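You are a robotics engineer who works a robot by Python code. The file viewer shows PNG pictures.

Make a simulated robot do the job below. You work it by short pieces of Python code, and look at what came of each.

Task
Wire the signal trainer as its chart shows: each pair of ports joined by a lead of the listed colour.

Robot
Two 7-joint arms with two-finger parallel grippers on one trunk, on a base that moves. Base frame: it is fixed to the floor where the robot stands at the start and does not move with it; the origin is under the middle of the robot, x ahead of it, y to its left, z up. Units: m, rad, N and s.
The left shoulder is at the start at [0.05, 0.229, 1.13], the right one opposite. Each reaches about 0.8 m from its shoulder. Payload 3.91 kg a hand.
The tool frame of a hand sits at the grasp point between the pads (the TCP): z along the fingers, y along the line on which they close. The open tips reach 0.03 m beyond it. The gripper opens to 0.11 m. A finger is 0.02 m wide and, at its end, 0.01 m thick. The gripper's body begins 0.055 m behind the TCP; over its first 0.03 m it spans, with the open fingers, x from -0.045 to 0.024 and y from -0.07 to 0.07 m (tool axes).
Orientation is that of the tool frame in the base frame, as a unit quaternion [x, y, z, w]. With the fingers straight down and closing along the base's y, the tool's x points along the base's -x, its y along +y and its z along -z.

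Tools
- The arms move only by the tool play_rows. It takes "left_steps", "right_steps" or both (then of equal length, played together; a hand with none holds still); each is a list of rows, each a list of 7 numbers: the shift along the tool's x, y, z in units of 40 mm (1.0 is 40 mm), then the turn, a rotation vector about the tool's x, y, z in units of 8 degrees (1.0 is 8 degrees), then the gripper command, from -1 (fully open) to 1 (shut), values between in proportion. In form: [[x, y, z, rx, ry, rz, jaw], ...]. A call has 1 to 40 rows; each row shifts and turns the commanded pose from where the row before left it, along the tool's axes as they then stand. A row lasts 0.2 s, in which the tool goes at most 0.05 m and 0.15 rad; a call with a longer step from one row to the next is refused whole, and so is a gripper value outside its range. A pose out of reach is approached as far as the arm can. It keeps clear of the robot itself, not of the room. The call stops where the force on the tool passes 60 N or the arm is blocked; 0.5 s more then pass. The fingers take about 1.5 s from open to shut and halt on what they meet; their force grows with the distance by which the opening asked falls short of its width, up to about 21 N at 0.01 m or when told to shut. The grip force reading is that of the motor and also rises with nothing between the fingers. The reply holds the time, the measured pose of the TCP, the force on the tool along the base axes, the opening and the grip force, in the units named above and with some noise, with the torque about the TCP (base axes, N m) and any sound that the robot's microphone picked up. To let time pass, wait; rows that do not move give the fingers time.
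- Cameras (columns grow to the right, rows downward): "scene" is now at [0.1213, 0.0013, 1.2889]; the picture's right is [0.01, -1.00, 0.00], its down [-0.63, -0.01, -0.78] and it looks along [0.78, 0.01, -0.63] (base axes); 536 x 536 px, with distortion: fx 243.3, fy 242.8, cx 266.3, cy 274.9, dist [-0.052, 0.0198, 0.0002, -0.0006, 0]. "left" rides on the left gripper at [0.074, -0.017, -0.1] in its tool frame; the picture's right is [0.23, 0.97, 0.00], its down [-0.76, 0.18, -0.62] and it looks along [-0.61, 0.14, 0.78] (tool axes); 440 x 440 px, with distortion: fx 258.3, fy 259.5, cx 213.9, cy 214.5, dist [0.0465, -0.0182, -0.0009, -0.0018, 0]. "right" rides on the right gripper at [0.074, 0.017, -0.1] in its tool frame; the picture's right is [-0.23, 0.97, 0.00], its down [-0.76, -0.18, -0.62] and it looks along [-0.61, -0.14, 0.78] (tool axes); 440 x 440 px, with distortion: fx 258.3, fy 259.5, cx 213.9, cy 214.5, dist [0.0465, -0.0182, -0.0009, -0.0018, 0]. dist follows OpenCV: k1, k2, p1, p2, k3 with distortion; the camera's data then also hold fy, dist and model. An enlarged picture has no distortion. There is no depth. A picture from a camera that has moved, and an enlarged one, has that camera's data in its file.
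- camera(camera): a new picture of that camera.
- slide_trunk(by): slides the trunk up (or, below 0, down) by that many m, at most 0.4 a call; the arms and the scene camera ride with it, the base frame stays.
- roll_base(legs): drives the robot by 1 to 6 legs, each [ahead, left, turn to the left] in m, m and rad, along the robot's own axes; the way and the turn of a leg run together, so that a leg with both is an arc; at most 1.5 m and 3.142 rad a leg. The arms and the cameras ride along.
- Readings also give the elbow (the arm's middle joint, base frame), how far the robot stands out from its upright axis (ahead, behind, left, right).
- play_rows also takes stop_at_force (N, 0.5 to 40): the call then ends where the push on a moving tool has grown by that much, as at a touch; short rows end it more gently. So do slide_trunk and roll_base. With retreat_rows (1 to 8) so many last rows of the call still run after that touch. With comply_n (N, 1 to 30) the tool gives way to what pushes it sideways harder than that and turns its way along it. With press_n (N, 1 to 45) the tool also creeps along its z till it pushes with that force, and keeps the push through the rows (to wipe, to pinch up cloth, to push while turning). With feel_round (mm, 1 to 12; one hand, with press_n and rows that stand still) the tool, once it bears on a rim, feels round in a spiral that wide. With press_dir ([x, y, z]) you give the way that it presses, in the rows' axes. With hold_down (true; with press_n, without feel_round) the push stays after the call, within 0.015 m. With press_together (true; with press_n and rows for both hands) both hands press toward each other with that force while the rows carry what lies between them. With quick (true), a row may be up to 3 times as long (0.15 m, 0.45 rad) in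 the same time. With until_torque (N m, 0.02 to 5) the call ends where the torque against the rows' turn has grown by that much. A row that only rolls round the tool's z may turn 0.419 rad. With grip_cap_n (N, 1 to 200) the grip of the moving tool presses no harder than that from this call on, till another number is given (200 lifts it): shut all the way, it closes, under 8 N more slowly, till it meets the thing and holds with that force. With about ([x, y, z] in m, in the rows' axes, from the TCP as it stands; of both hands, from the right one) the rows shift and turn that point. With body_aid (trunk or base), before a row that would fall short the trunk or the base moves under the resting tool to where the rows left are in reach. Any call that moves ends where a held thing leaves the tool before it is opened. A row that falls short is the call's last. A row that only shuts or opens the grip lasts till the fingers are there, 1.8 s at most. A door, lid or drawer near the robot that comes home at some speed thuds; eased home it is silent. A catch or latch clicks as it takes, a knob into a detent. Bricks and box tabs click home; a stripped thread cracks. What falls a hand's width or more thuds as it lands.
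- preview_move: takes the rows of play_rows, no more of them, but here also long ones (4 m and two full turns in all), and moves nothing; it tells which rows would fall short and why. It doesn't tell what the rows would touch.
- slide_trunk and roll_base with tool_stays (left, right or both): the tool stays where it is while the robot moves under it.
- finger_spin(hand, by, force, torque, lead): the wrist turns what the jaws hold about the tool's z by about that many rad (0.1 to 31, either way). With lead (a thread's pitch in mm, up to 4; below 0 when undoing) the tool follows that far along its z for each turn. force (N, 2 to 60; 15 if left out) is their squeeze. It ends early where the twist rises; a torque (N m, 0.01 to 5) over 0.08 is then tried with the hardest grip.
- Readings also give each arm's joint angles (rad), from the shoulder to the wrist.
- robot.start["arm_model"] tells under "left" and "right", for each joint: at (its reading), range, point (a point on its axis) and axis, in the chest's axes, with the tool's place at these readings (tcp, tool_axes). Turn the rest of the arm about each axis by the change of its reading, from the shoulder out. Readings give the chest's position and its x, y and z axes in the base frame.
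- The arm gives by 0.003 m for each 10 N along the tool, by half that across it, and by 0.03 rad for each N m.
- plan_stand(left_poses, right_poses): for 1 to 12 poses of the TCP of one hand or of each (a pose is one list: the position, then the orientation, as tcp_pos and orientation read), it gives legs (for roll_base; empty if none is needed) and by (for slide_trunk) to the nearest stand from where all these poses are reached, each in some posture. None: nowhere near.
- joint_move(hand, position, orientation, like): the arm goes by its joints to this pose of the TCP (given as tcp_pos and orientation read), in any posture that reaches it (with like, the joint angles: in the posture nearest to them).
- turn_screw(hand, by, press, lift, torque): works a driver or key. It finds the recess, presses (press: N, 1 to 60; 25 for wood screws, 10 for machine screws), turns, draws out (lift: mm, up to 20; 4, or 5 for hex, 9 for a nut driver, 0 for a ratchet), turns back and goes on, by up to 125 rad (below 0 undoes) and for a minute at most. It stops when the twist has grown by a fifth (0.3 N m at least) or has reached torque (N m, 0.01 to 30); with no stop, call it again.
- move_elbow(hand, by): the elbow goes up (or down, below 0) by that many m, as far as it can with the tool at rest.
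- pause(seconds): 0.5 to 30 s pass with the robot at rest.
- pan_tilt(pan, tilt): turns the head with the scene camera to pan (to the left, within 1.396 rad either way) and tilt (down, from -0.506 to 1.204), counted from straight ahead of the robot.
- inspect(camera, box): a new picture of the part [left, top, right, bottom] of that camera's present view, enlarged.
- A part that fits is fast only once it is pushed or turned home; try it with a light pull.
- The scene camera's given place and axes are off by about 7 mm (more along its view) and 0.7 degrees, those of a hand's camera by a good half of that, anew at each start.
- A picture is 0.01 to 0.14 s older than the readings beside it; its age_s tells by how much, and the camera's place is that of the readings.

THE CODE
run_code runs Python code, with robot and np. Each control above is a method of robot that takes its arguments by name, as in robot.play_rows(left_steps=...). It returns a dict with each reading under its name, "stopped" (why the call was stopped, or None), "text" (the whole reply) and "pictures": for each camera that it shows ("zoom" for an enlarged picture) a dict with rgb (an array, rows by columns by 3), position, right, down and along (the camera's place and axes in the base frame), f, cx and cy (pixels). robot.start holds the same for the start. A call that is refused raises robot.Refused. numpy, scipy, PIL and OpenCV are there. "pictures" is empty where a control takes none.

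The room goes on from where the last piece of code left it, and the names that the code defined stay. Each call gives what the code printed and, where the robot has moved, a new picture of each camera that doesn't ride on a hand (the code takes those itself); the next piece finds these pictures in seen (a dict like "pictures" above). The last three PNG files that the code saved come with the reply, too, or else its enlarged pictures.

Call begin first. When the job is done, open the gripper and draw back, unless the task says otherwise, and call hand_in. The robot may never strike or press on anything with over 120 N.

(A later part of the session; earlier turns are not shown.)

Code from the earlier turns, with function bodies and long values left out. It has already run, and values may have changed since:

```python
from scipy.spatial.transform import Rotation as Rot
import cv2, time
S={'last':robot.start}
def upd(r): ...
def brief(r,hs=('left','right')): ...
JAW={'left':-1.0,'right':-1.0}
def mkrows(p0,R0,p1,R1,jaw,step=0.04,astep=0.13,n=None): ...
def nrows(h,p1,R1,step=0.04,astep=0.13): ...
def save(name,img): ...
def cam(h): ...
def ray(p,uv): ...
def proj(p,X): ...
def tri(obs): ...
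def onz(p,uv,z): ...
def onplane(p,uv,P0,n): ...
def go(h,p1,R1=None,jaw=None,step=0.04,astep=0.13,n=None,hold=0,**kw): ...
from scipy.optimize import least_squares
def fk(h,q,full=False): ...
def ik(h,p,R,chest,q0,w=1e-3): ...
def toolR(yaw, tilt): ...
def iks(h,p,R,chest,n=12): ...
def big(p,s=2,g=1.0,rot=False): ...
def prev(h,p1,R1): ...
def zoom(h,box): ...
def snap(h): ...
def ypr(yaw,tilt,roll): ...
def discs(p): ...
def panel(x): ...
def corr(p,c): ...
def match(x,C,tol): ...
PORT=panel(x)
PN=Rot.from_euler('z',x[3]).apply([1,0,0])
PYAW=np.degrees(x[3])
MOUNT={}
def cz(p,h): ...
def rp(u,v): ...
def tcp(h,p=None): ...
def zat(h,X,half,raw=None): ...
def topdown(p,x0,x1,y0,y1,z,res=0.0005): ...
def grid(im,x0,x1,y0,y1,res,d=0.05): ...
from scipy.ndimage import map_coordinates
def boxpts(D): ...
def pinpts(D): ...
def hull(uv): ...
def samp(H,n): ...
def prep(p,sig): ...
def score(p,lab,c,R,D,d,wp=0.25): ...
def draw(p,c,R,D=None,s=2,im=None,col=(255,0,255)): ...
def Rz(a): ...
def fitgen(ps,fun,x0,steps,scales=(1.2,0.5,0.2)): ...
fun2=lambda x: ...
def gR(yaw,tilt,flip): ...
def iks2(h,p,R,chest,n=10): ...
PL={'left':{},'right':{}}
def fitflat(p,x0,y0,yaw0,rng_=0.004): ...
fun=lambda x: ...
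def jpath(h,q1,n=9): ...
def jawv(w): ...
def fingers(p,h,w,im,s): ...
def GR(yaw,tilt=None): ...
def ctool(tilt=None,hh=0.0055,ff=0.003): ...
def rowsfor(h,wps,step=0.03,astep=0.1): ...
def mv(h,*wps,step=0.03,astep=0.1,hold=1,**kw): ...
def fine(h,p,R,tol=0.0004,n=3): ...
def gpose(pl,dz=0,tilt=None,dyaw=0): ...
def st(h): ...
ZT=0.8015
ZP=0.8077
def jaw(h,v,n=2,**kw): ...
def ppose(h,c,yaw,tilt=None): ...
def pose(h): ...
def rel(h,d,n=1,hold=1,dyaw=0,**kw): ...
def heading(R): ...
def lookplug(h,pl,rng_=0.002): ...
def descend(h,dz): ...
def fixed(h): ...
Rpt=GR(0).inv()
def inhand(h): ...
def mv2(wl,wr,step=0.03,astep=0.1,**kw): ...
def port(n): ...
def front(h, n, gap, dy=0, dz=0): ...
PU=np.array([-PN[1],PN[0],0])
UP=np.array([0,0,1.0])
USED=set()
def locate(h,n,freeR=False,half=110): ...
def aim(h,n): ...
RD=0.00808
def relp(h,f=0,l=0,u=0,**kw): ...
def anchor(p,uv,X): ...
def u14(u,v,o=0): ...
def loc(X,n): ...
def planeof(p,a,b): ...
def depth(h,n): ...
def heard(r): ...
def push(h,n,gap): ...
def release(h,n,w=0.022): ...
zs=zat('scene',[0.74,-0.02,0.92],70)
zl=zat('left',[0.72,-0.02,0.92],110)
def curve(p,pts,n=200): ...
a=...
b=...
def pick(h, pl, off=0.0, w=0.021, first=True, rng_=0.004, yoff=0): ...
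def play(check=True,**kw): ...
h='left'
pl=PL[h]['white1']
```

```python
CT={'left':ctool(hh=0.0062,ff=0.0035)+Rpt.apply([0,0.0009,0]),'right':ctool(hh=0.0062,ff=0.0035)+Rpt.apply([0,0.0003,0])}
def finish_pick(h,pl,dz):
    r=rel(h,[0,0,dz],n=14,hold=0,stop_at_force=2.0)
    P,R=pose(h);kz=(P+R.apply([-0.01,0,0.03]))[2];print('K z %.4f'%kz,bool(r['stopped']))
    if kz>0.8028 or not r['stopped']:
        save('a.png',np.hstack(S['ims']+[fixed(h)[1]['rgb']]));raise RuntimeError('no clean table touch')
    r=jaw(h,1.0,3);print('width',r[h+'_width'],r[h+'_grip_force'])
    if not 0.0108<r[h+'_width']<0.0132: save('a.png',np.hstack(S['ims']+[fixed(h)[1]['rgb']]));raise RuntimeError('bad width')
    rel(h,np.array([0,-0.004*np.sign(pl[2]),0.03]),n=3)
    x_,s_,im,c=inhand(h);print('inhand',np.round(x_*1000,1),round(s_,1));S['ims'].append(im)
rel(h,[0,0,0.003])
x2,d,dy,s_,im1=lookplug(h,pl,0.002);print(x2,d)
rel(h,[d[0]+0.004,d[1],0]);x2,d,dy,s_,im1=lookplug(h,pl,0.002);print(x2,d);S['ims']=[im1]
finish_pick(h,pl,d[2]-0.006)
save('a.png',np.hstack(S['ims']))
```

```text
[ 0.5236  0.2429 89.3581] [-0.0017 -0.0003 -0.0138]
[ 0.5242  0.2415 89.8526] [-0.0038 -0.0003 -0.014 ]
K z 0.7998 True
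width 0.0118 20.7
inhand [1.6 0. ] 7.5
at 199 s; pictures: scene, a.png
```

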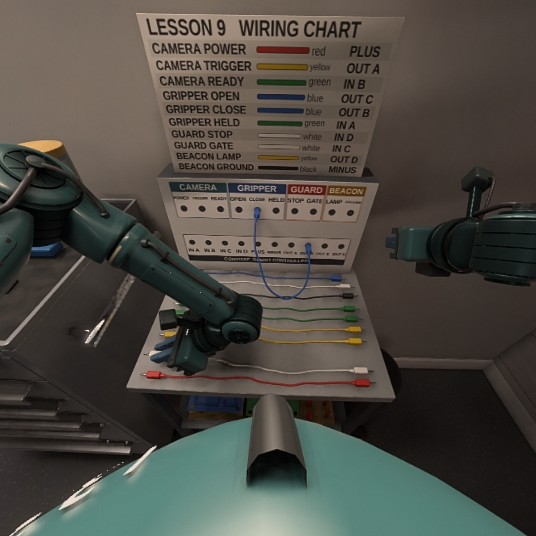

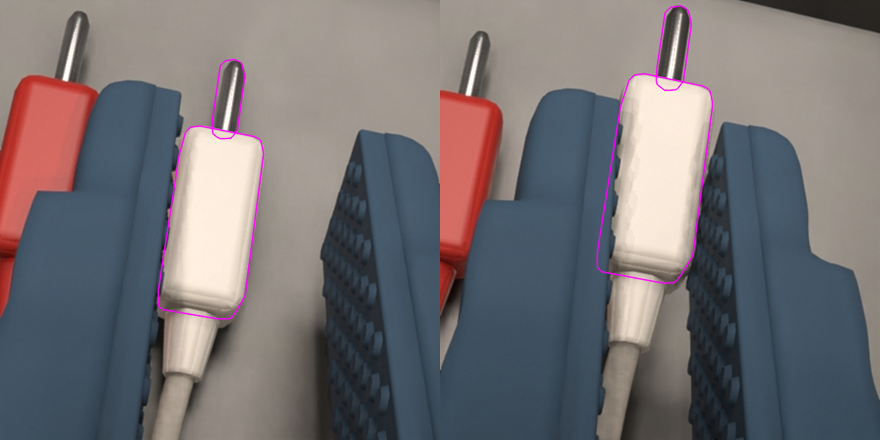

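```python
def pick(h,pl,off=0.0,w=0.021,rng_=0.006,yoff=0,tol=0.012):
    # off: offset of the gripper along base x (m)
    if abs(S['last'][h+'_width']-w)>0.0006: jaw(h,jawv(w),1)
    pl=np.array(pl,float)
    mv(h,ppose(h,(pl[0]+0.003,pl[1],ZP+0.022),pl[2]+yoff))
    x_,d,dy,s_,im0=lookplug(h,pl,rng_);o=np.array([off,0])
    print(h,'seen',x_,'d',np.round(d*1000,1),'dyaw %.1f score %.1f'%(dy,s_))
    if np.linalg.norm(x_[:2]-pl[:2])>tol or abs(x_[2]-pl[2])>14: save('a.png',im0);raise RuntimeError('plug not where expected')
    rel(h,[d[0]+o[0],d[1]+o[1],d[2]+0.0145],dyaw=dy+yoff)
    x2,d,dy,s_,im1=lookplug(h,x_,0.002);print(h,'seen',x2,'d',np.round(d*1000,1),'dyaw %.1f score %.1f'%(dy,s_))
    S['ims']=[im1]
    if np.linalg.norm(d[:2]+o)>0.004: save('a.png',np.hstack([im0,im1]));raise RuntimeError('fit jumped')
    rel(h,[d[0]+o[0],d[1]+o[1],0],hold=0)
    finish_pick(h,x2,d[2]-0.006)
mv('left',ppose('left',(0.545,0.22,0.86),60),ppose('left',(0.585,0.195,0.875),20));st('left')
h='right';pl=PL[h]['white1']+[0.001,0.004,3]
mv(h,ppose(h,(0.61,-0.2,0.98),-25),ppose(h,(0.54,-0.18,0.91),-70),ppose(h,(pl[0],pl[1],ZP+0.06),pl[2]));st(h)
pick(h,pl,off=0.0033)
save('a.png',np.hstack(S['ims']))
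```

```text
left tcp [0.5632 0.1853 0.8938] F [1.1, 0.2, 0.0] [-0.34, 0.15, 0.29] w 0.0118 g 21.0 q [1.95, 0.202, -2.506, 2.409, 0.679, -1.609, -0.379] el [0.5202, 0.3011, 1.23]
right tcp [ 0.516  -0.1468  0.8863] F [-0.2, -0.1, 0.3] [-0.27, -0.15, -0.21] w 0.022 g 0.0 q [1.768, 0.105, -2.243, 1.922, 1.684, -1.852, 0.136] el [0.5359, -0.2227, 1.1825]
right seen [  0.5153  -0.1724 -89.7667] d [ -5.8  -5.  -23. ] dyaw -1.1 score 4.9
right seen [  0.5148  -0.1718 -89.4089] d [ -2.6   0.2 -12.7] dyaw 0.3 score 5.2
K z 0.7997 True
width 0.0121 21.6
inhand [0.5 0.2] 5.3
at 214 s; pictures: scene, a.png
```

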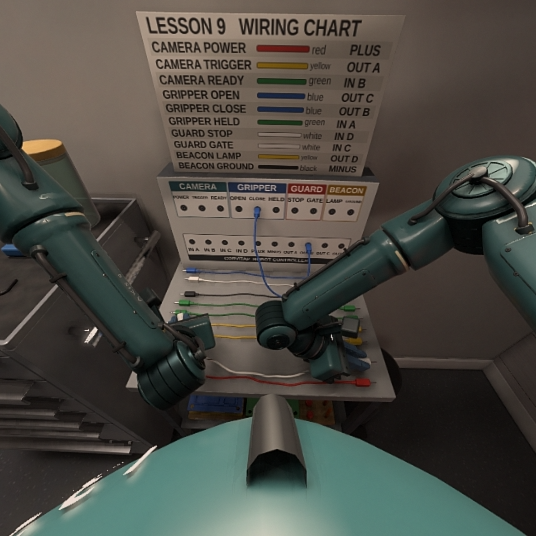

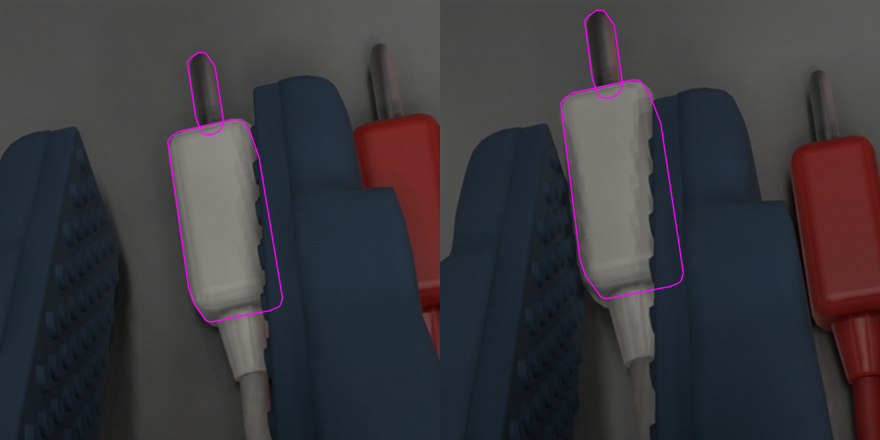

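```python
mv2([ppose('left',(0.61,0.18,0.93),20),ppose('left',(0.67,0.16,0.98),5),front('left','B3',0.03,0.055,0.02),front('left','B3',0.02,0.04,0)],
    [ppose('right',(0.56,-0.13,0.92),-50),ppose('right',(0.66,-0.12,1.0),-10),ppose('right',(0.70,-0.10,1.03),0),None])
h='left';n='B3'
mv(h,front(h,n,0.012),step=0.01);st(h)
e3,im,z=aim(h,n);relp(h,e3[0]-0.005,e3[1],e3[2],n=2)
e3,im,z=aim(h,n)
zz=zat(h,port(n)-PN*0.012,37)
save('a.png',np.hstack([cam(h)['rgb'],big(zz,1,0.7),cam('right')['rgb']]))
```

```text
left tcp [0.7544 0.0878 0.9183] F [0.7, 0.1, 0.7] [0.06, -0.06, -0.12] w 0.0118 g 21.4 q [1.792, 0.344, -2.175, 1.789, 0.559, -1.077, -1.208] el [0.5229, 0.3391, 1.183]
left B3 inhand [1.5 0.2] port-tip (gap,left,up) mm [10.21  1.27 -0.35] rot [-0.1 -0.1  0.1] shift [ 0.33 -0.56 -1.29 -0.  ] sd [0.05 0.02 0.06] inl 139/144 ports [ 0  0 48 43 48  0  0  0  0  0]
left B3 inhand [1.6 0.3] port-tip (gap,left,up) mm [ 4.55  0.07 -0.36] rot [-0.1 -0.1  0. ] shift [-0.45 -0.02 -0.39 -0.01] sd [0.04 0.02 0.06] inl 137/142 ports [ 0  0 48 41 48  0  0  0  0  0]
at 220 s; pictures: scene, a.png
```

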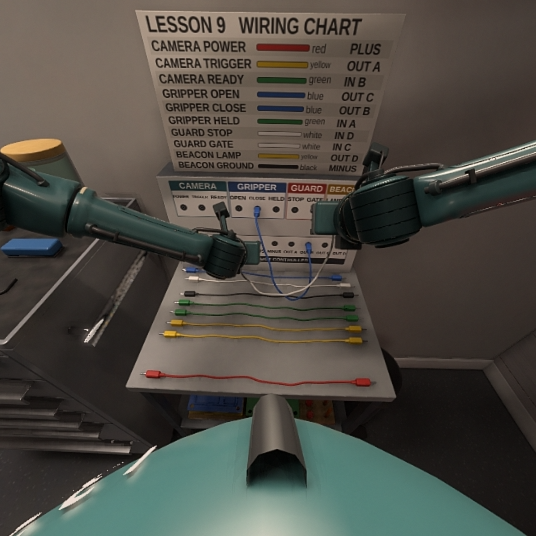

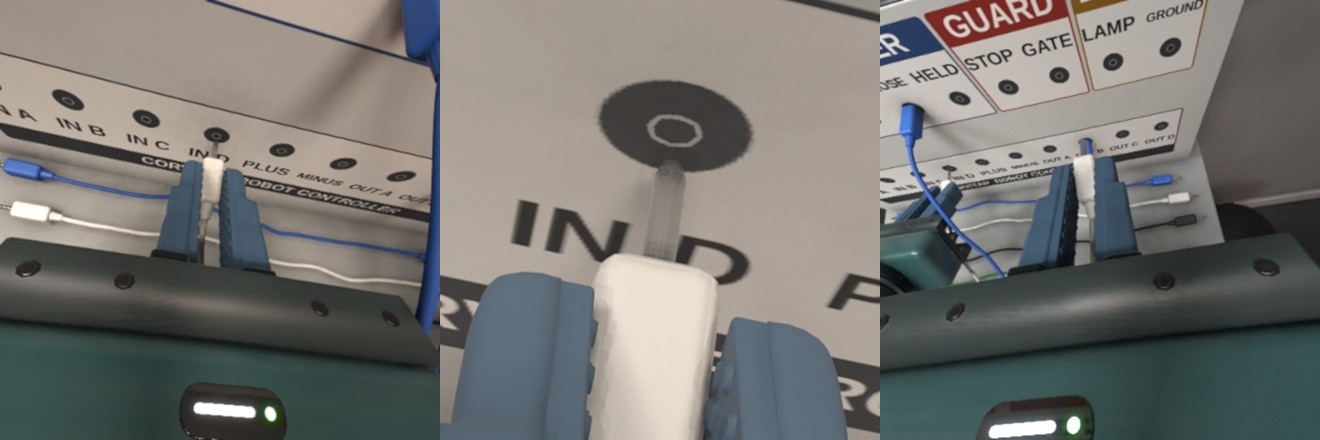

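```python
def push(h,n,gap):
    P0=pose(h)[0];dep=lambda:float(round(((pose(h)[0]-P0)@PN-gap)*1000,1));snap_=False;log=[]
    r=relp(h,gap+0.007,n=7,hold=3,stop_at_force=7);F=np.array(r.get(h+'_mean force',r[h+'_wrist_force']));log.append((dep(),F.round(1).tolist(),heard(r)))
    if r['stopped'] or dep()<2.5: print('MISS?',log);return False
    for i in range(10):
        r=relp(h,0.004 if i<2 else 0.002,0,-0.0004 if F[2]<-1.5 else 0,n=2,hold=3,stop_at_force=14)
        F=np.array(r.get(h+'_mean force',r[h+'_wrist_force']));log.append((dep(),F.round(1).tolist(),heard(r)));snap_|='snap' in heard(r)
        if r['stopped'] or F[0]<-(11.5 if snap_ else 17): break
    print(log);S['F']=F
    return snap_
relp(h,0,e3[1],e3[2]);ok=push(h,n,e3[0]);print(ok);assert ok
zz=release(h,n)
relp(h,-0.012,0,0.022,n=3);relp(h,-0.01,0.05,0.02,n=4);mv(h,ppose(h,(0.68,0.2,1.02),0))
h='right';n='T6'
mv(h,front(h,n,0.04,0,0.01),front(h,n,0.012))
e3,im,z=aim(h,n);relp(h,e3[0]-0.005,e3[1],e3[2],n=2)
e3,im,z=aim(h,n)
z2=zat(h,port(n)-PN*0.012,37)
save('a.png',np.hstack([zz['rgb'],big(z2,1,0.7),cam('right')['rgb']]))
```

```text
[(5.0, [-2.9, 0.5, 1.9], ''), (7.6, [-6.3, 1.1, 2.4], ''), (9.9, [-10.8, 2.0, 1.8], ''), (12.6, [-7.9, 1.6, 2.4], 'heard: snap'), (14.6, [-10.9, 2.0, 3.0], ''), (14.5, [-15.2, 3.3, 3.2], '')]
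True
pull [np.float64(2.01)] rest F [0.7  0.02 1.38] port rel. to nominal plug face [1.77 0.14 0.26] shift [-0.4  -0.49 -1.81 -0.  ] sd [0.05 0.02 0.07] inl 120/125 ports [ 0  0 48 24 48  0  0  0  0  0]
right T6 inhand [0.4 0.5] port-tip (gap,left,up) mm [10.69  1.14 -0.78] rot [ 0.2 -0.1  0.2] shift [-1.27  3.58 -0.81 -0.08] sd [0.04 0.02 0.06] inl 144/144 ports [ 0  0  0  0  0 48 48 48  0  0]
right T6 inhand [0.4 0.4] port-tip (gap,left,up) mm [ 5.64 -4.93  3.36] rot [ 0.1 -0.1  0.1] shift [-1.6  -0.58  2.2  -0.  ] sd [0.18 0.14 0.21] inl 8/28 ports [0 0 0 0 0 2 3 3 0 0]
at 239 s; pictures: scene, a.png
```

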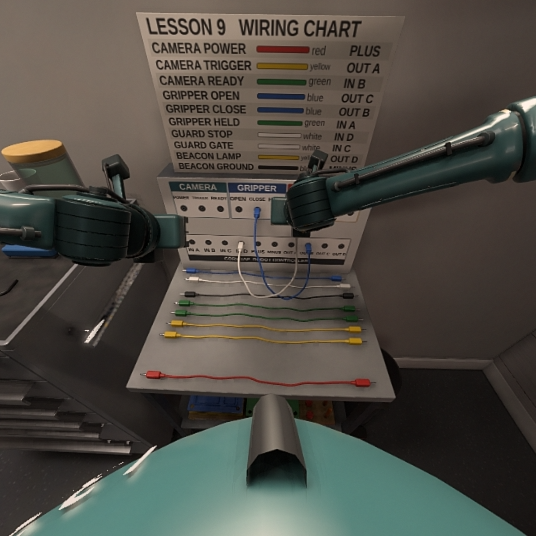

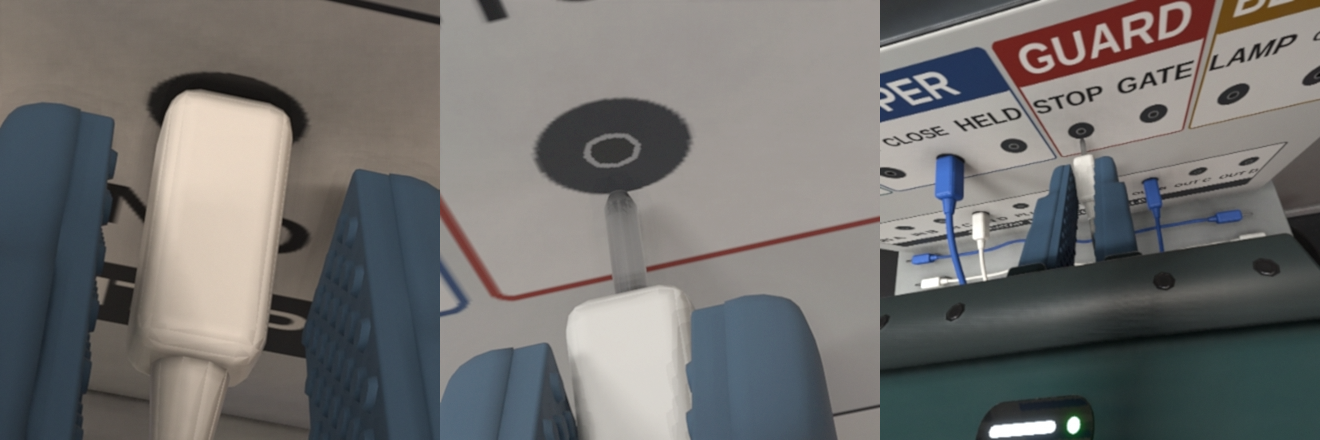

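```python
BIAS={'left':np.array([-0.0003,0,-0.0009]),'right':np.array([-0.0012,0.0036,-0.0008])}
def locate(h,n,freeR=False,half=110):
    raw=cam(h);P,R=tcp(h,raw);z=zat(h,port(n),half,raw)
    g=cv2.GaussianBlur(cv2.cvtColor(z['rgb'],cv2.COLOR_RGB2GRAY).astype(np.float32),(0,0),0.7)
    th=np.linspace(0,2*np.pi,48,endpoint=False);E=np.outer(np.cos(th),PU)+np.outer(np.sin(th),UP)
    k0=int(n[1])+10*(n[0]=='T');ids=[i for i in range(20) if i//10==(n[0]=='T') and abs(i-k0)<=2]
    t=np.r_[BIAS[h],0];lg=np.log(g+8)
    free=[i for i in ids if ('BT'[i//10]+str(i%10)) not in USED and abs(i-k0)<=1] or [k0]
    def cs(d):
        Xi=np.vstack([PORT[i]+t[:3]+d+E*(RD-0.0012) for i in free]);Xo=np.vstack([PORT[i]+t[:3]+d+E*(RD+0.0012) for i in free])
        return np.mean(np.clip(map_coordinates(lg,proj(z,Xo).T[::-1],order=1,mode='nearest')-map_coordinates(lg,proj(z,Xi).T[::-1],order=1,mode='nearest'),0,0.8))
    t[:3]+=max((PU*a+PN*b for a in np.arange(-.004,.0041,.0007) for b in np.arange(-.004,.0041,.0007)),key=cs)
    for it,w in enumerate((5,3,2)):
        obs=[]
        for i in ids:
            X=PORT[i]+t[:3]+E*(RD+t[3]);uv=proj(z,X)
            T=np.roll(uv,-1,0)-np.roll(uv,1,0);N=np.stack([T[:,1],-T[:,0]],1);N/=np.linalg.norm(N,axis=1,keepdims=True)
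            N*=np.sign(((uv-uv.mean(0))*N).sum(1))[:,None]
            s=np.arange(-w-2.5,w+2.51,0.25)
            for k in range(48):
                if not(10<uv[k,0]<430 and 10<uv[k,1]<430): continue
                pr=map_coordinates(g,(uv[k]+s[:,None]*N[k]).T[::-1],order=1);dp=pr[4:]-pr[:-4];j=dp[8:-8].argmax()+8
                lo,hi=pr[j+2-9],pr[j+2+9]
                if hi<1.8*lo or dp[j]<0.2*(hi-lo): continue
                ww=np.clip(dp[j-5:j+6]-0.4*dp[j],0,None);sj=(s[j+2-5:j+2+6]*ww).sum()/ww.sum()
                obs.append((i,k,*(uv[k]+sj*N[k]),*N[k]))
        O=np.array(obs);I=O[:,0].astype(int);K=O[:,1].astype(int)
        def f(t): return np.r_[((proj(z,PORT[I]+t[:3]+E[K]*(RD+t[3]))-O[:,2:4])*O[:,4:6]).sum(1)/0.3,(t[:3]-BIAS[h])/0.0008,t[3]/3e-5]
        s_=least_squares(f,t,loss='cauchy',x_scale=0.001);t=s_.x
    inl=np.abs(s_.fun[:len(O)])<2
    sd=np.sqrt(np.diag(np.linalg.inv(s_.jac.T@s_.jac)))[:3];S['inl']=inl.sum()
    info='shift %s sdz %.2f inl %d/%d'%(np.round(t[:3]*1000,1),sd[2]*1000,inl.sum(),len(O))
    return R.inv().apply(port(n)+t[:3]-P),R,info,z,t
def lineup(h,n):
    e3,im,z=aim(h,n)
    if S['inl']<30 or np.abs(e3[1:]).max()>0.008: save('a.png',np.hstack([im,z['rgb']]));raise RuntimeError('aim unsure')
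    relp(h,e3[0]-0.005,e3[1],e3[2],n=2)
    e3,im,z=aim(h,n)
    if S['inl']<30 or np.abs(e3[1:]).max()>0.003: save('a.png',np.hstack([im,z['rgb']]));raise RuntimeError('aim unsure')
    relp(h,0,e3[1],e3[2]);S['ims']=[big(zat(h,port(n)-PN*0.012,37),1,0.7)]
    return e3[0]
gap=lineup(h,n);ok=push(h,n,gap);print(ok);assert ok
zz=release(h,n)
relp(h,-0.015,0,0.03,n=3);relp(h,-0.04,0,0.02,n=3);mv(h,ppose(h,(0.68,-0.2,1.04),0))
save('a.png',np.hstack(S['ims']+[big(zz,1,0.7)]))
```

```text
right T6 inhand [0.5 0.4] port-tip (gap,left,up) mm [ 5.54 -0.45 -0.14] rot [ 0.1 -0.1  0.1] shift [-1.6  3.9 -1.3] sdz 0.06 inl 143/143
right T6 inhand [0.5 0.4] port-tip (gap,left,up) mm [4.54 0.31 0.02] rot [ 0.1 -0.1  0.2] shift [-0.6  3.5 -0.8] sdz 0.06 inl 142/142
[(4.9, [-2.8, -0.1, 1.9], ''), (7.7, [-6.8, -1.2, 2.2], ''), (9.8, [-10.3, -2.0, 2.9], ''), (12.6, [-7.6, -1.7, 2.2], 'heard: snap'), (13.3, [-10.7, -2.0, 2.5], ''), (13.3, [-15.1, -2.6, 3.1], '')]
True
pull [np.float64(2.58)] rest F [0.56 0.23 2.23] port rel. to nominal plug face [ 0.83  0.02 -0.31] shift [-0.2  5.  -0.4] sdz 0.06 inl 121/122
at 256 s; pictures: scene, a.png
```

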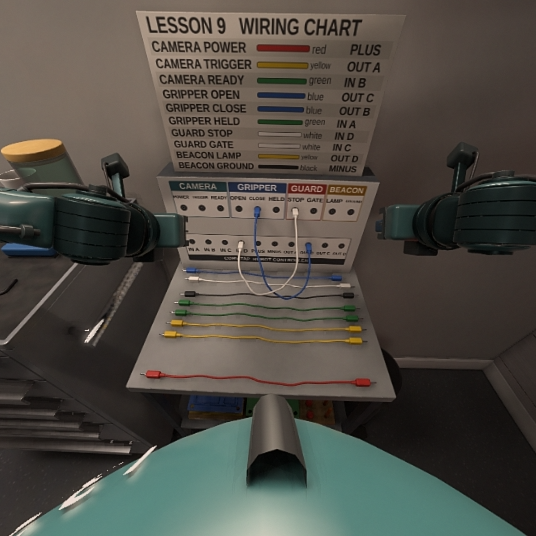

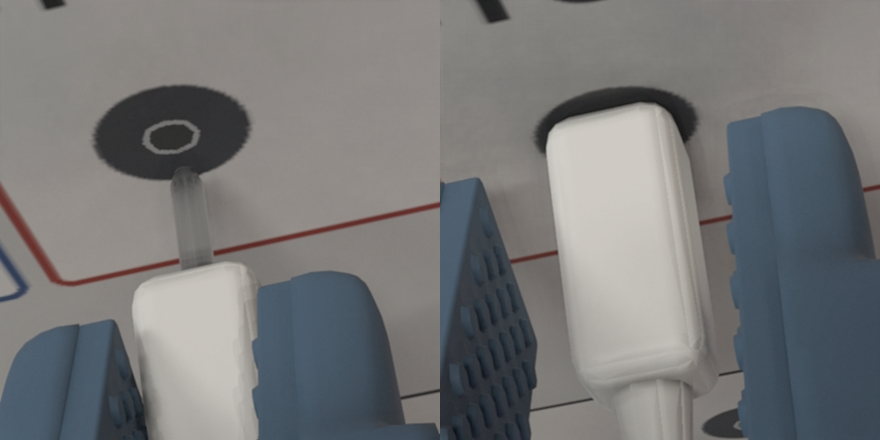

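```python
def heading(R):
    y=R.apply([0,1,0]);return (np.degrees(np.arctan2(y[1],y[0]))+90+180)%360-180
LAT={'left':0.0009,'right':0.0003}
def vct(h,tilt=0,ff=0.011): return ctool(tilt,hh=0.0055,ff=ff)+np.array([0,-LAT[h],0])
def vR(yaw,tilt=0,lean=0): return Rot.from_euler('y',-lean,degrees=True)*GR(yaw,tilt)   # lean>0: wrist toward the robot
def vpose(h,c,yaw,tilt=0,lean=0):
    R=vR(yaw,tilt,lean);return np.array(c,float)-R.apply(vct(h,tilt)),R
def vlook(h,pl,tilt=0,rng_=0.004):
    raw=cam(h);P,R=tcp(h,raw);z_=zat(h,[pl[0],pl[1],ZP],50,raw);x_,s_,im=fitflat(z_,*pl,rng_=rng_)
    c=P+R.apply(vct(h,tilt));d=np.r_[x_[:2]-c[:2],ZP-c[2]];return x_,d,x_[2]-heading(R),s_,im
def vpick(h,pl,tilt=0,lean=0,off=0.0,w=0.021,kmax=0.8035):
    if abs(S['last'][h+'_width']-w)>0.0006: jaw(h,jawv(w),1)
    mv(h,vpose(h,(pl[0]+0.002,pl[1],ZP+0.018),pl[2],tilt,lean))
    x_,d,dy,s_,im=vlook(h,pl,tilt);print(h,'seen',x_,'d',np.round(d*1000,1),'dyaw %.1f score %.1f'%(dy,s_));S['ims'].append(im)
    if np.linalg.norm(x_[:2]-pl[:2])>0.01 or abs(dy)>14: save('a.png',im);raise RuntimeError('plug not where expected')
    rel(h,[d[0]+off,d[1],0])
    r=rel(h,[0,0,d[2]-0.005],n=14,hold=0,stop_at_force=2.0)
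    P,R=pose(h);kz=min((P+R.apply([a,b,0.03]))[2] for a in(-.01,.01) for b in(-.018,.018));print('K z %.4f'%kz,bool(r['stopped']))
    if kz>kmax or not r['stopped']: save('a.png',np.hstack([im,fixed(h)[1]['rgb']]));raise RuntimeError('no clean table touch')
    rel(h,[0,0,0.001],hold=0)
    r=jaw(h,1.0,3);print('width',r[h+'_width'],r[h+'_grip_force']);S['ims'].append(fixed(h)[1]['rgb'])
    if not 0.0108<r[h+'_width']<0.0135: save('a.png',np.hstack(S['ims']));raise RuntimeError('bad width')
a,b=PL['left']['black'],PL['right']['black']
mv2([vpose('left',(0.68,0.23,0.97),45,30),vpose('left',(a[0],a[1],0.90),a[2]),vpose('left',(a[0],a[1],0.85),a[2])],
    [vpose('right',(0.68,-0.2,0.97),-45,30),vpose('right',(b[0],b[1],0.90),b[2]),vpose('right',(b[0],b[1],0.85),b[2])])
st('left');st('right');S['ims']=[]
vpick('left',a);vpick('right',b)
save('a.png',np.hstack([cv2.resize(i,(330,330)) for i in S['ims']]))
```

```text
left tcp [0.7146 0.2212 0.8754] F [0.2, 0.9, -1.3] [-0.04, 0.28, 0.03] w 0.0221 g 0.1 q [1.73, 0.579, -2.032, 1.412, 1.772, -1.23, -0.799] el [0.4946, 0.4031, 1.1625]
right tcp [ 0.7182 -0.1989  0.8741] F [-0.1, -0.2, 0.6] [0.37, 0.42, 0.77] w 0.0219 g 0.0 q [1.702, 0.628, -1.99, 1.407, 1.738, -1.25, -0.871] el [0.4877, -0.3767, 1.156]
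left seen [ 0.7154  0.2212 90.9845] d [ -1.9  -0.4 -18.2] dyaw 0.8 score 5.3
K z 0.7996 True
width 0.0122 21.1
right seen [  0.7181  -0.1921 -89.8226] d [  0.1   1.6 -17. ] dyaw -1.6 score 5.6
K z 0.8008 True
width 0.0119 21.3
at 275 s; pictures: scene, a.png
```

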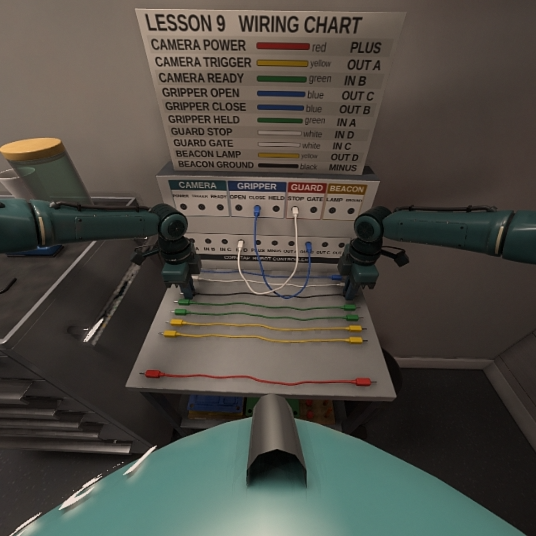

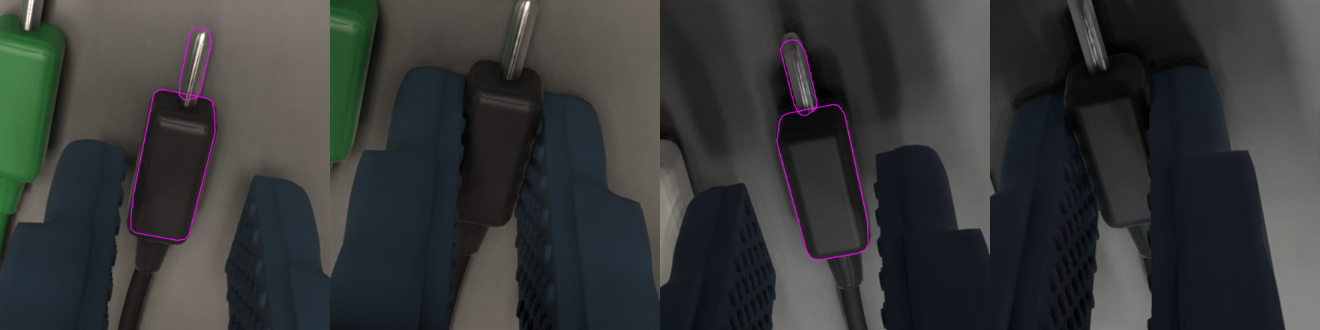

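```python
def vcarry(name,tl,tr,lift=0.04,tilt=(0,0),lean=(0,0)):
    cur={h:pose(h) for h in('left','right')};c={h:cur[h][0]+cur[h][1].apply(vct(h)) for h in cur}
    T={'left':tl,'right':tr};W={}
    for i,h in enumerate(cur):
        W[h]=[(cur[h][0]+[0,0,0.015],cur[h][1]),(cur[h][0]+[-0.015,0,lift],cur[h][1]),vpose(h,(T[h][0],T[h][1],ZP+lift),T[h][2]),vpose(h,(T[h][0],T[h][1],ZP+0.007),T[h][2])]
    mv2(W['left'],W['right'],step=0.015)
    for h in cur:
        r=rel(h,[0,0,-0.012],n=10,hold=0,stop_at_force=2.0);P,R=pose(h);cc=P+R.apply(vct(h));print(h,'down',bool(r['stopped']),cc,r[h+'_wrist_force'])
        PL[h][name]=np.array([cc[0],cc[1],T[h][2]])
    JAW['left']=JAW['right']=jawv(0.021)
    upd(robot.play_rows(left_steps=[[0]*6+[JAW['left']]]*2,right_steps=[[0]*6+[JAW['right']]]*2))
    mv2([(pose('left')[0]+[0,0,0.02],pose('left')[1])],[(pose('right')[0]+[0,0,0.02],pose('right')[1])],step=0.01)
    S['ims']=[]
    for h in cur:
        x_,d,dy,s_,im=vlook(h,PL[h][name]);PL[h][name]=x_;print(h,name,x_,round(s_,1));S['ims'].append(im)
    mv2([(pose('left')[0]+[0,0,0.03],pose('left')[1])],[(pose('right')[0]+[0,0,0.03],pose('right')[1])])
print(pose('left')[0],pose('right')[0])
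sep=np.linalg.norm((pose('left')[0]-pose('right')[0])[:2])
vcarry('black',(0.531,0.234,88.7),(0.521,0.234-sep+0.001,-91.3))
save('a.png',np.hstack([cv2.resize(i,(330,330)) for i in S['ims']]))
```

```text
[0.7156 0.2203 0.8304] [ 0.7185 -0.1929  0.831 ]
left down True [0.5305 0.2342 0.8066] [-0.3, -0.3, 0.4]
right down True [ 0.5211 -0.178   0.8065] [0.3, -0.8, 0.6]
left black [ 0.5306  0.2337 89.2881] 5.6
right black [  0.5215  -0.1788 -89.649 ] 5.3
at 286 s; pictures: scene, a.png
```

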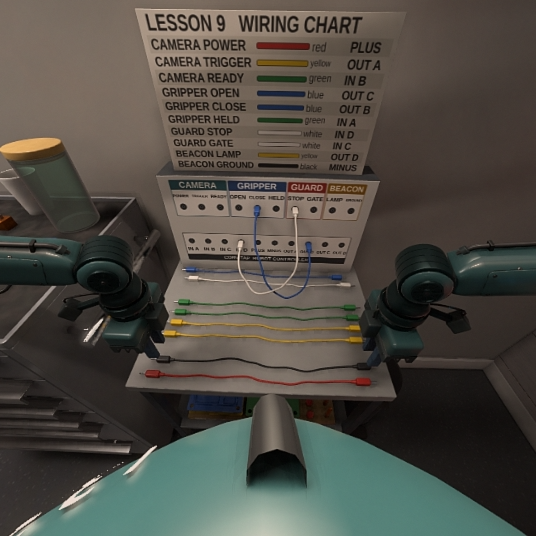

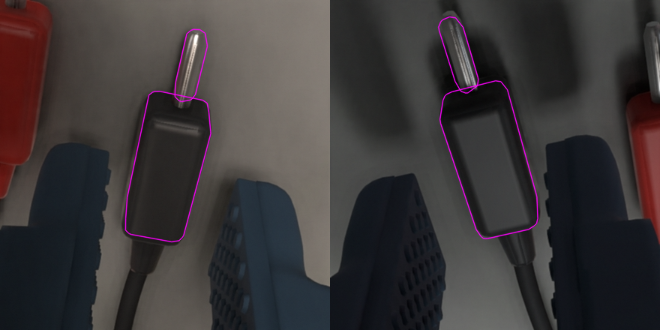

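```python
for h,uv in(('left',(398,292)),('right',(410,233))):
    raw=dict(cam(h));raw['position']=MOUNT[h][0].copy();raw['right'],raw['down'],raw['along']=MOUNT[h][1].as_matrix().T;raw=cz(raw,h)
    print(h,onplane(raw,[uv],np.array([0,0,-0.055]),np.array([0,0,1.])))
raw=dict(cam('left'));raw['position']=MOUNT['left'][0].copy();raw['right'],raw['down'],raw['along']=MOUNT['left'][1].as_matrix().T
print(onplane(cz(raw,'left'),[(8,238)],np.array([0,0,-0.055]),np.array([0,0,1.])))
zs=zat('scene',pose('left')[0]+[0,0,0.09],70);P,R=pose('left')
im=big(zs,1.3,0.6).copy();cor=np.array([[a,b,c] for a in(-.024,.024) for b in(-.055,.055) for c in(-.055,-.085)])
for u in proj(zs,R.apply(cor)+P): cv2.circle(im,tuple(np.round(u*1.3).astype(int).tolist()),3,(255,0,255),-1)
save('a.png',im)
```

```text
left [[ 0.0233  0.0526 -0.055 ]]
right [[ 0.0214  0.0553 -0.055 ]]
[[ 0.0213 -0.0568 -0.055 ]]
at 286 s; pictures: a.png
```

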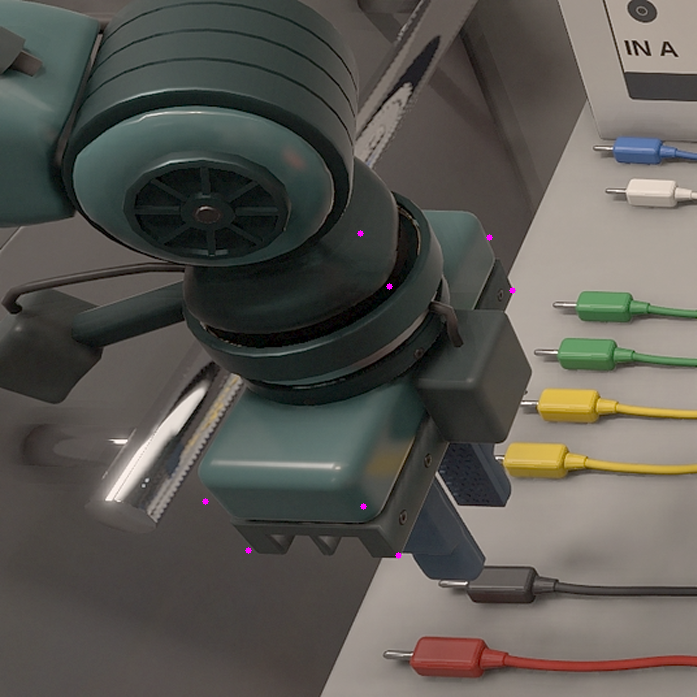

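```python
a,b=PL['left']['white2'].copy(),PL['right']['white2']+[0,0.003,0]
mv2([vpose('left',(0.73,a[1],0.86),a[2],0,9)],[vpose('right',(0.72,b[1],0.86),b[2],0,5)])
mv2([vpose('left',(a[0],a[1],0.84),a[2],0,9)],[vpose('right',(b[0],b[1],0.84),b[2],0,5)],step=0.005,stop_at_force=5)
st('left');st('right');S['ims']=[]
vpick('left',a,lean=9);vpick('right',b,lean=5)
save('a.png',np.hstack([cv2.resize(i,(330,330)) for i in S['ims']]))
```

```text
left tcp [0.7652 0.2216 0.8628] F [0.4, 0.5, -0.8] [0.25, 0.3, 0.11] w 0.0209 g 0.2 q [1.656, 0.534, -1.983, 1.281, 1.649, -1.124, -0.836] el [0.5068, 0.3907, 1.1472]
right tcp [ 0.7488 -0.1917  0.8648] F [-0.9, 1.2, 0.1] [-0.12, -0.15, -0.31] w 0.0211 g 0.1 q [1.639, 0.581, -1.932, 1.314, 1.655, -1.206, -0.81] el [0.4985, -0.3659, 1.1402]
left seen [ 0.7706  0.2219 89.1125] d [ -1.2  -0.7 -19. ] dyaw -0.5 score 5.9
K z 0.8007 True
width 0.0122 21.1
right seen [  0.7514  -0.1923 -92.7132] d [ -2.1  -1.2 -17.1] dyaw -0.4 score 5.2
K z 0.8010 True
width 0.0119 21.0
at 303 s; pictures: scene, a.png
```

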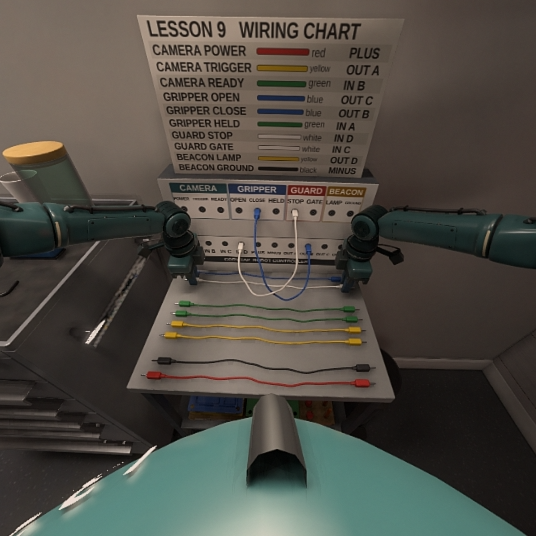

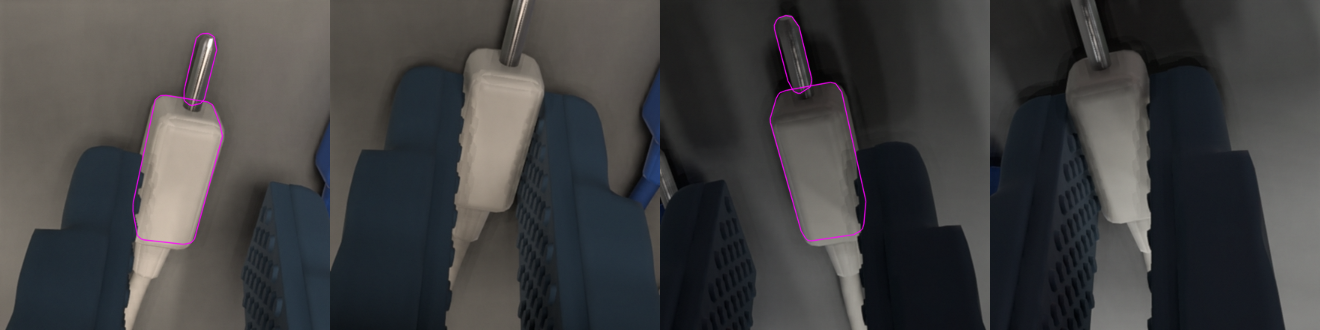

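```python
cL=pose('left')[0]+pose('left')[1].apply(vct('left'));cR=pose('right')[0]+pose('right')[1].apply(vct('right'))
sep=np.linalg.norm((cL-cR)[:2]);print(sep)
vcarry('white2',(0.561,0.234,88.7),(0.552,0.234-sep+0.001,-91.3))
save('a.png',np.hstack([cv2.resize(i,(330,330)) for i in S['ims']]))
zs=zat('scene',[0.78,0.02,0.80],100);save('b.png',grid(topdown(zs,0.66,0.84,-0.25,0.30,ZT+0.003,0.0005),0.66,0.84,-0.25,0.30,0.0005))
```

```text
0.41625588252457785
left down True [0.5609 0.2342 0.8106] [0.3, 1.5, 1.9]
right down True [ 0.5505 -0.1803  0.8087] [0.0, -0.2, 1.2]
left white2 [ 0.5602  0.2323 87.5127] 5.8
right white2 [  0.5526  -0.1764 -90.2438] 5.2
at 313 s; pictures: scene, a.png, b.png
```

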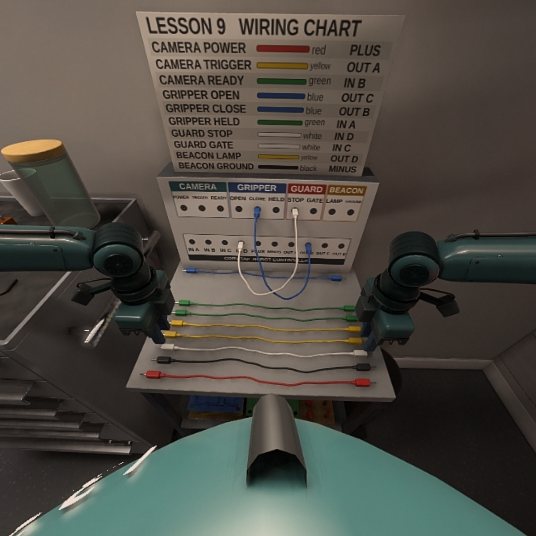

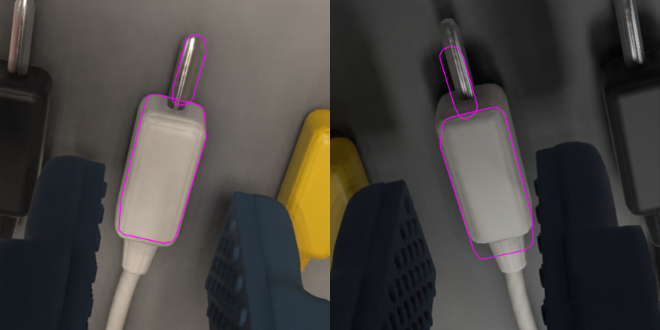

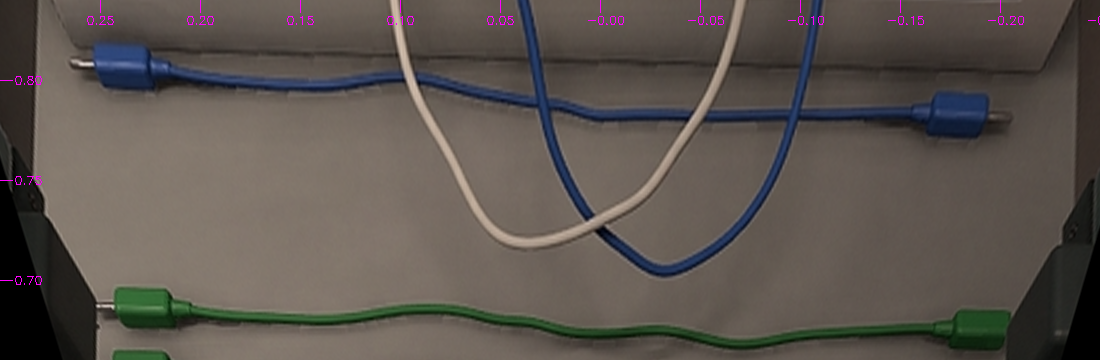

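```python
PL['right']['white2']=np.array([0.5520,-0.1803,-91.0])
def kpose(h,k,yaw=None,tilt=55):
    R=GR(PYAW if yaw is None else yaw,tilt);return np.array(k,float)-R.apply([-0.01,0,0.03]),R
JAW['left']=JAW['right']=jawv(0.002)
mv2([vpose('left',(0.62,0.235,0.90),50,25),kpose('left',(0.72,0.238,0.86)),kpose('left',(0.775,0.238,0.83))],
    [vpose('right',(0.62,-0.19,0.90),-50,25),kpose('right',(0.72,-0.185,0.86)),kpose('right',(0.755,-0.178,0.83))])
ims=[]
for h in('left','right'):
    st(h);pl=PL[h]['blue2'];z_=zat(h,[pl[0],pl[1],ZP],50);x_,s_,im=fitflat(z_,*pl);print(x_,s_);ims.append(im);PL[h]['blue2']=x_
save('a.png',np.hstack(ims))
```

```text
left tcp [0.7569 0.2387 0.854 ] F [-0.3, 0.4, -0.1] [0.17, 0.12, -0.13] w 0.0 g 15.1 q [1.625, 0.794, -2.161, 1.838, 0.257, -0.86, -1.342] el [0.4603, 0.4574, 1.1213]
[ 0.8058  0.2373 86.3532] 5.8051018714904785
right tcp [ 0.735  -0.1759  0.8547] F [-0.2, -0.4, 0.2] [0.11, -0.23, -0.37] w 0.0 g 16.6 q [1.628, 0.74, -2.169, 1.915, 0.265, -1.012, -1.267] el [0.4704, -0.4064, 1.1204]
[  0.7788  -0.1745 -93.3221] 5.185225963592529
at 319 s; pictures: scene, a.png
```

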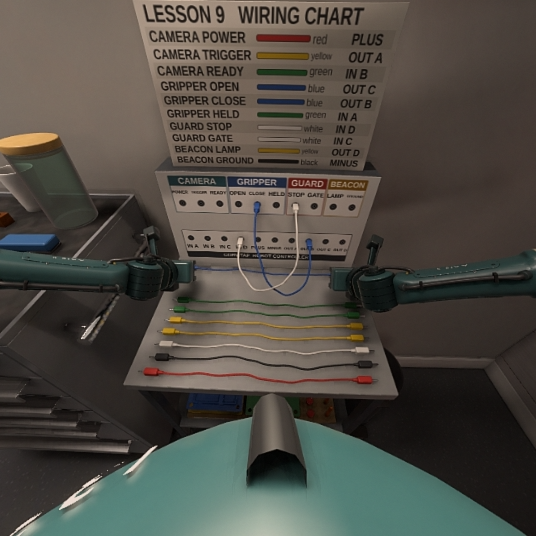

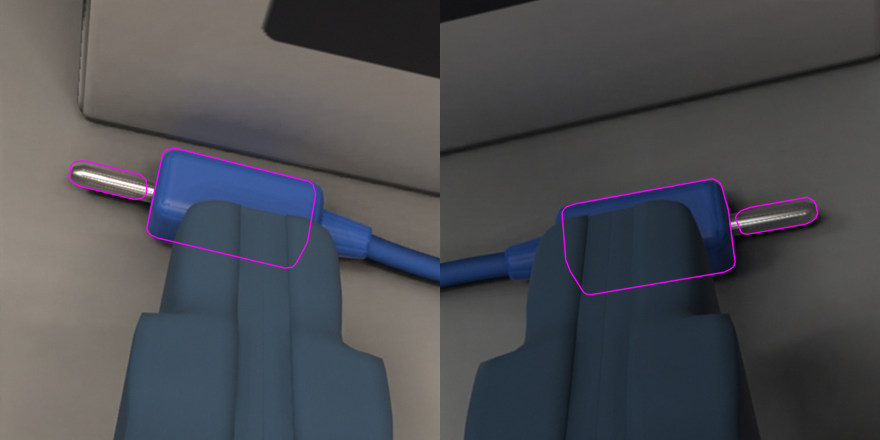

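```python
print(S['last']['chest position'],S['last']['stands out'])
for h,k in(('left',(0.8035,0.236,0.82)),('right',(0.7825,-0.174,0.82))):
    mv(h,kpose(h,k),step=0.004,stop_at_force=3)
    r=rel(h,[0,0,-0.012],n=12,hold=0,stop_at_force=1.5);P,R=pose(h);print(h,bool(r['stopped']),P+R.apply([-0.01,0,0.03]))
    r=rel(h,[0,0,-0.001],hold=3);print(r[h+'_mean force'])
    r=rel(h,[-0.015,0,0],n=5,hold=3);P,R=pose(h);print(r[h+'_mean force'],P+R.apply([-0.01,0,0.03]))
save('a.png',np.hstack([zoom('left',[140,110,280,250])['rgb'],big(zoom('right',[150,110,290,250]),1,0.7)]))
```

```text
[0.1795, 0.0211, 1.1185] [0.607, 0.295, 0.511, 0.498]
left True [0.8032 0.2373 0.813 ]
[0.4, 0.09, 2.05]
[0.32, 0.37, 0.24] [0.7883 0.237  0.8126]
right True [ 0.7824 -0.1735  0.8124]
[-0.17, -0.42, 1.88]
[-0.02, -0.04, 0.07] [ 0.7684 -0.1747  0.8124]
at 333 s; pictures: scene, a.png
```

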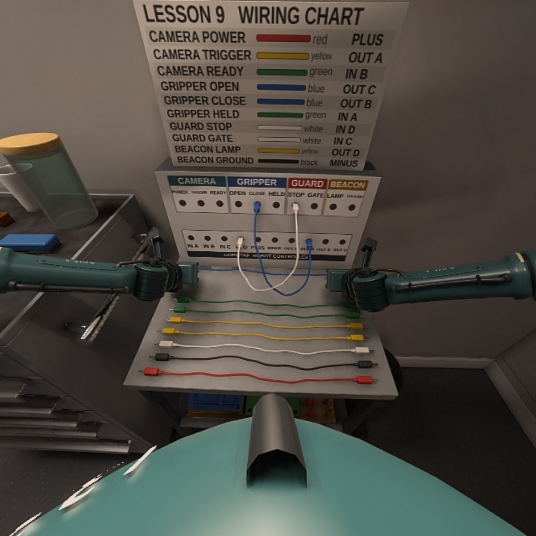

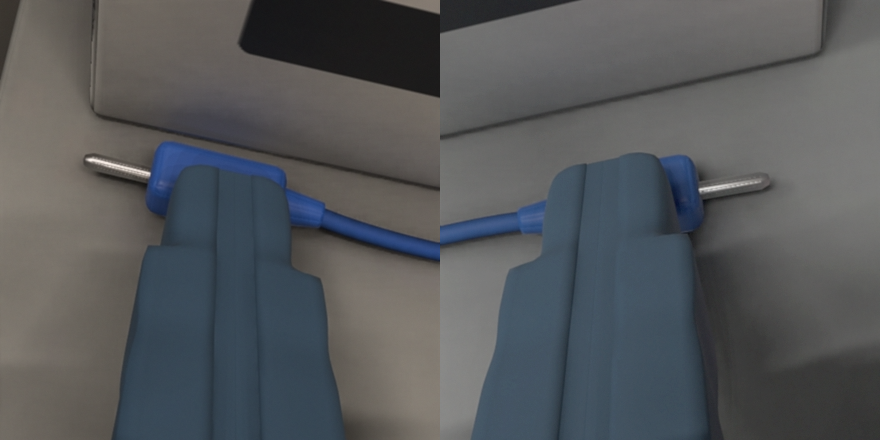

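```python
mv2([kpose('left',(0.775,0.236,0.83)),kpose('left',(0.76,0.18,0.83))],[kpose('right',(0.755,-0.174,0.83)),kpose('right',(0.745,-0.15,0.83))],step=0.015)
zl=zat('left',[0.80,0.19,ZT],110);zr=zat('right',[0.785,-0.15,ZT],110)
a=grid(topdown(zl,0.77,0.83,0.12,0.275,ZT+0.002,0.00025),0.77,0.83,0.12,0.275,0.00025,0.01);b=grid(topdown(zr,0.76,0.82,-0.23,-0.075,ZT+0.002,0.00025),0.76,0.82,-0.23,-0.075,0.00025,0.01)
save('a.png',np.vstack([a[:240,:620],b[:240,:620]]))
```

```text
at 335 s; pictures: scene, a.png
```

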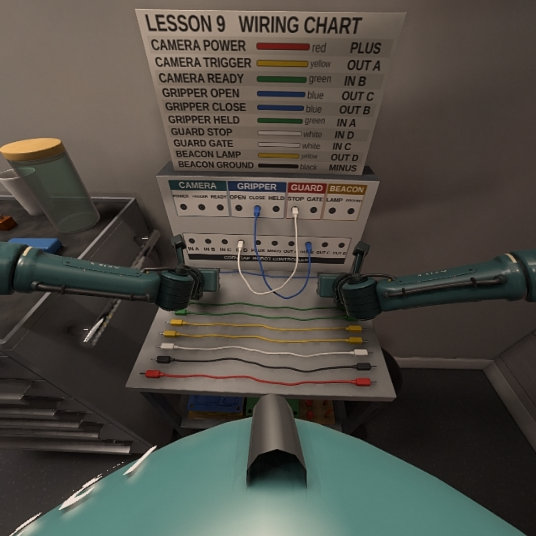

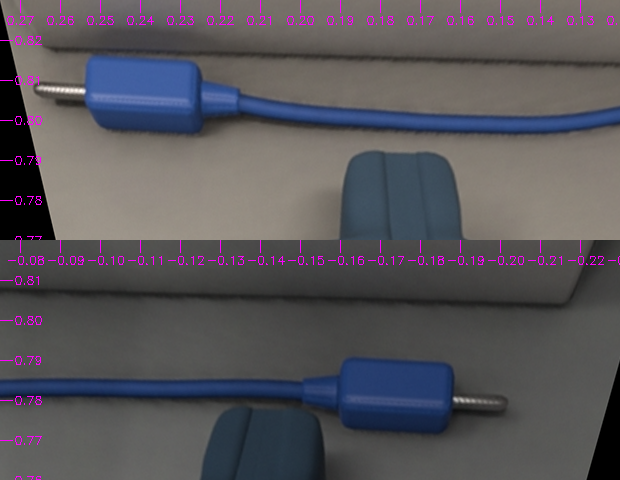

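```python
def kpt(h): P,R=pose(h);return P+R.apply([-0.01,0,0.03])
h='right'
mv(h,kpose(h,(0.7905,-0.139,0.818)),step=0.004,stop_at_force=3)
r=rel(h,[0,0,-0.022],n=22,hold=0,stop_at_force=1.5);print(bool(r['stopped']),kpt(h))
i0=big(zoom('right',[150,110,290,250]),1,0.7)
r=rel(h,[-0.02,0,0.0003],n=5,hold=3,stop_at_force=6);print(r[h+'_mean force'],kpt(h))
i1=big(zoom('right',[150,110,290,250]),1,0.7)
save('a.png',np.hstack([i0,i1]))
```

```text
True [ 0.7913 -0.1408  0.7999]
[0.8, 0.19, 1.32] [ 0.7724 -0.1389  0.8005]
at 345 s; pictures: scene, a.png
```

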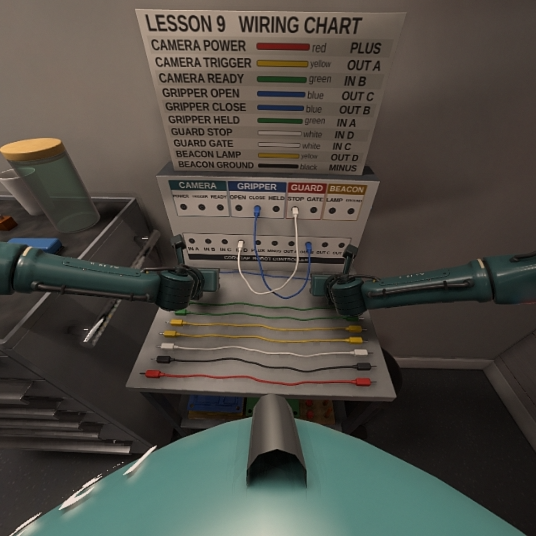

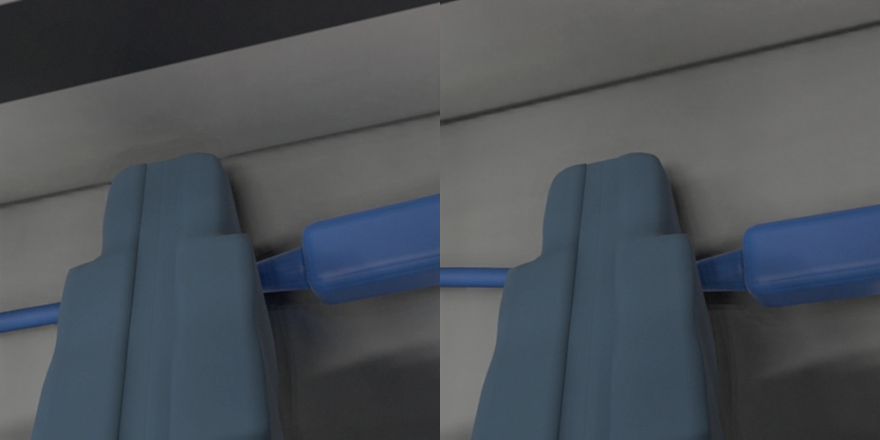

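```python
r=rel(h,[-0.035,0,0.0003],n=9,hold=3,stop_at_force=6);print(r[h+'_mean force'],kpt(h))
i1=big(zoom('right',[130,90,310,270]),1,0.7)
zl=zat('left',[0.80,0.17,ZT],110)
a=grid(topdown(zl,0.76,0.83,0.11,0.275,ZT+0.002,0.00025),0.76,0.83,0.11,0.275,0.00025,0.01)
save('a.png',np.hstack([cv2.copyMakeBorder(a,0,440-a.shape[0],0,0,0),i1]))
```

```text
[0.12, 0.83, 1.04] [ 0.7375 -0.1397  0.8009]
at 347 s; pictures: scene, a.png
```

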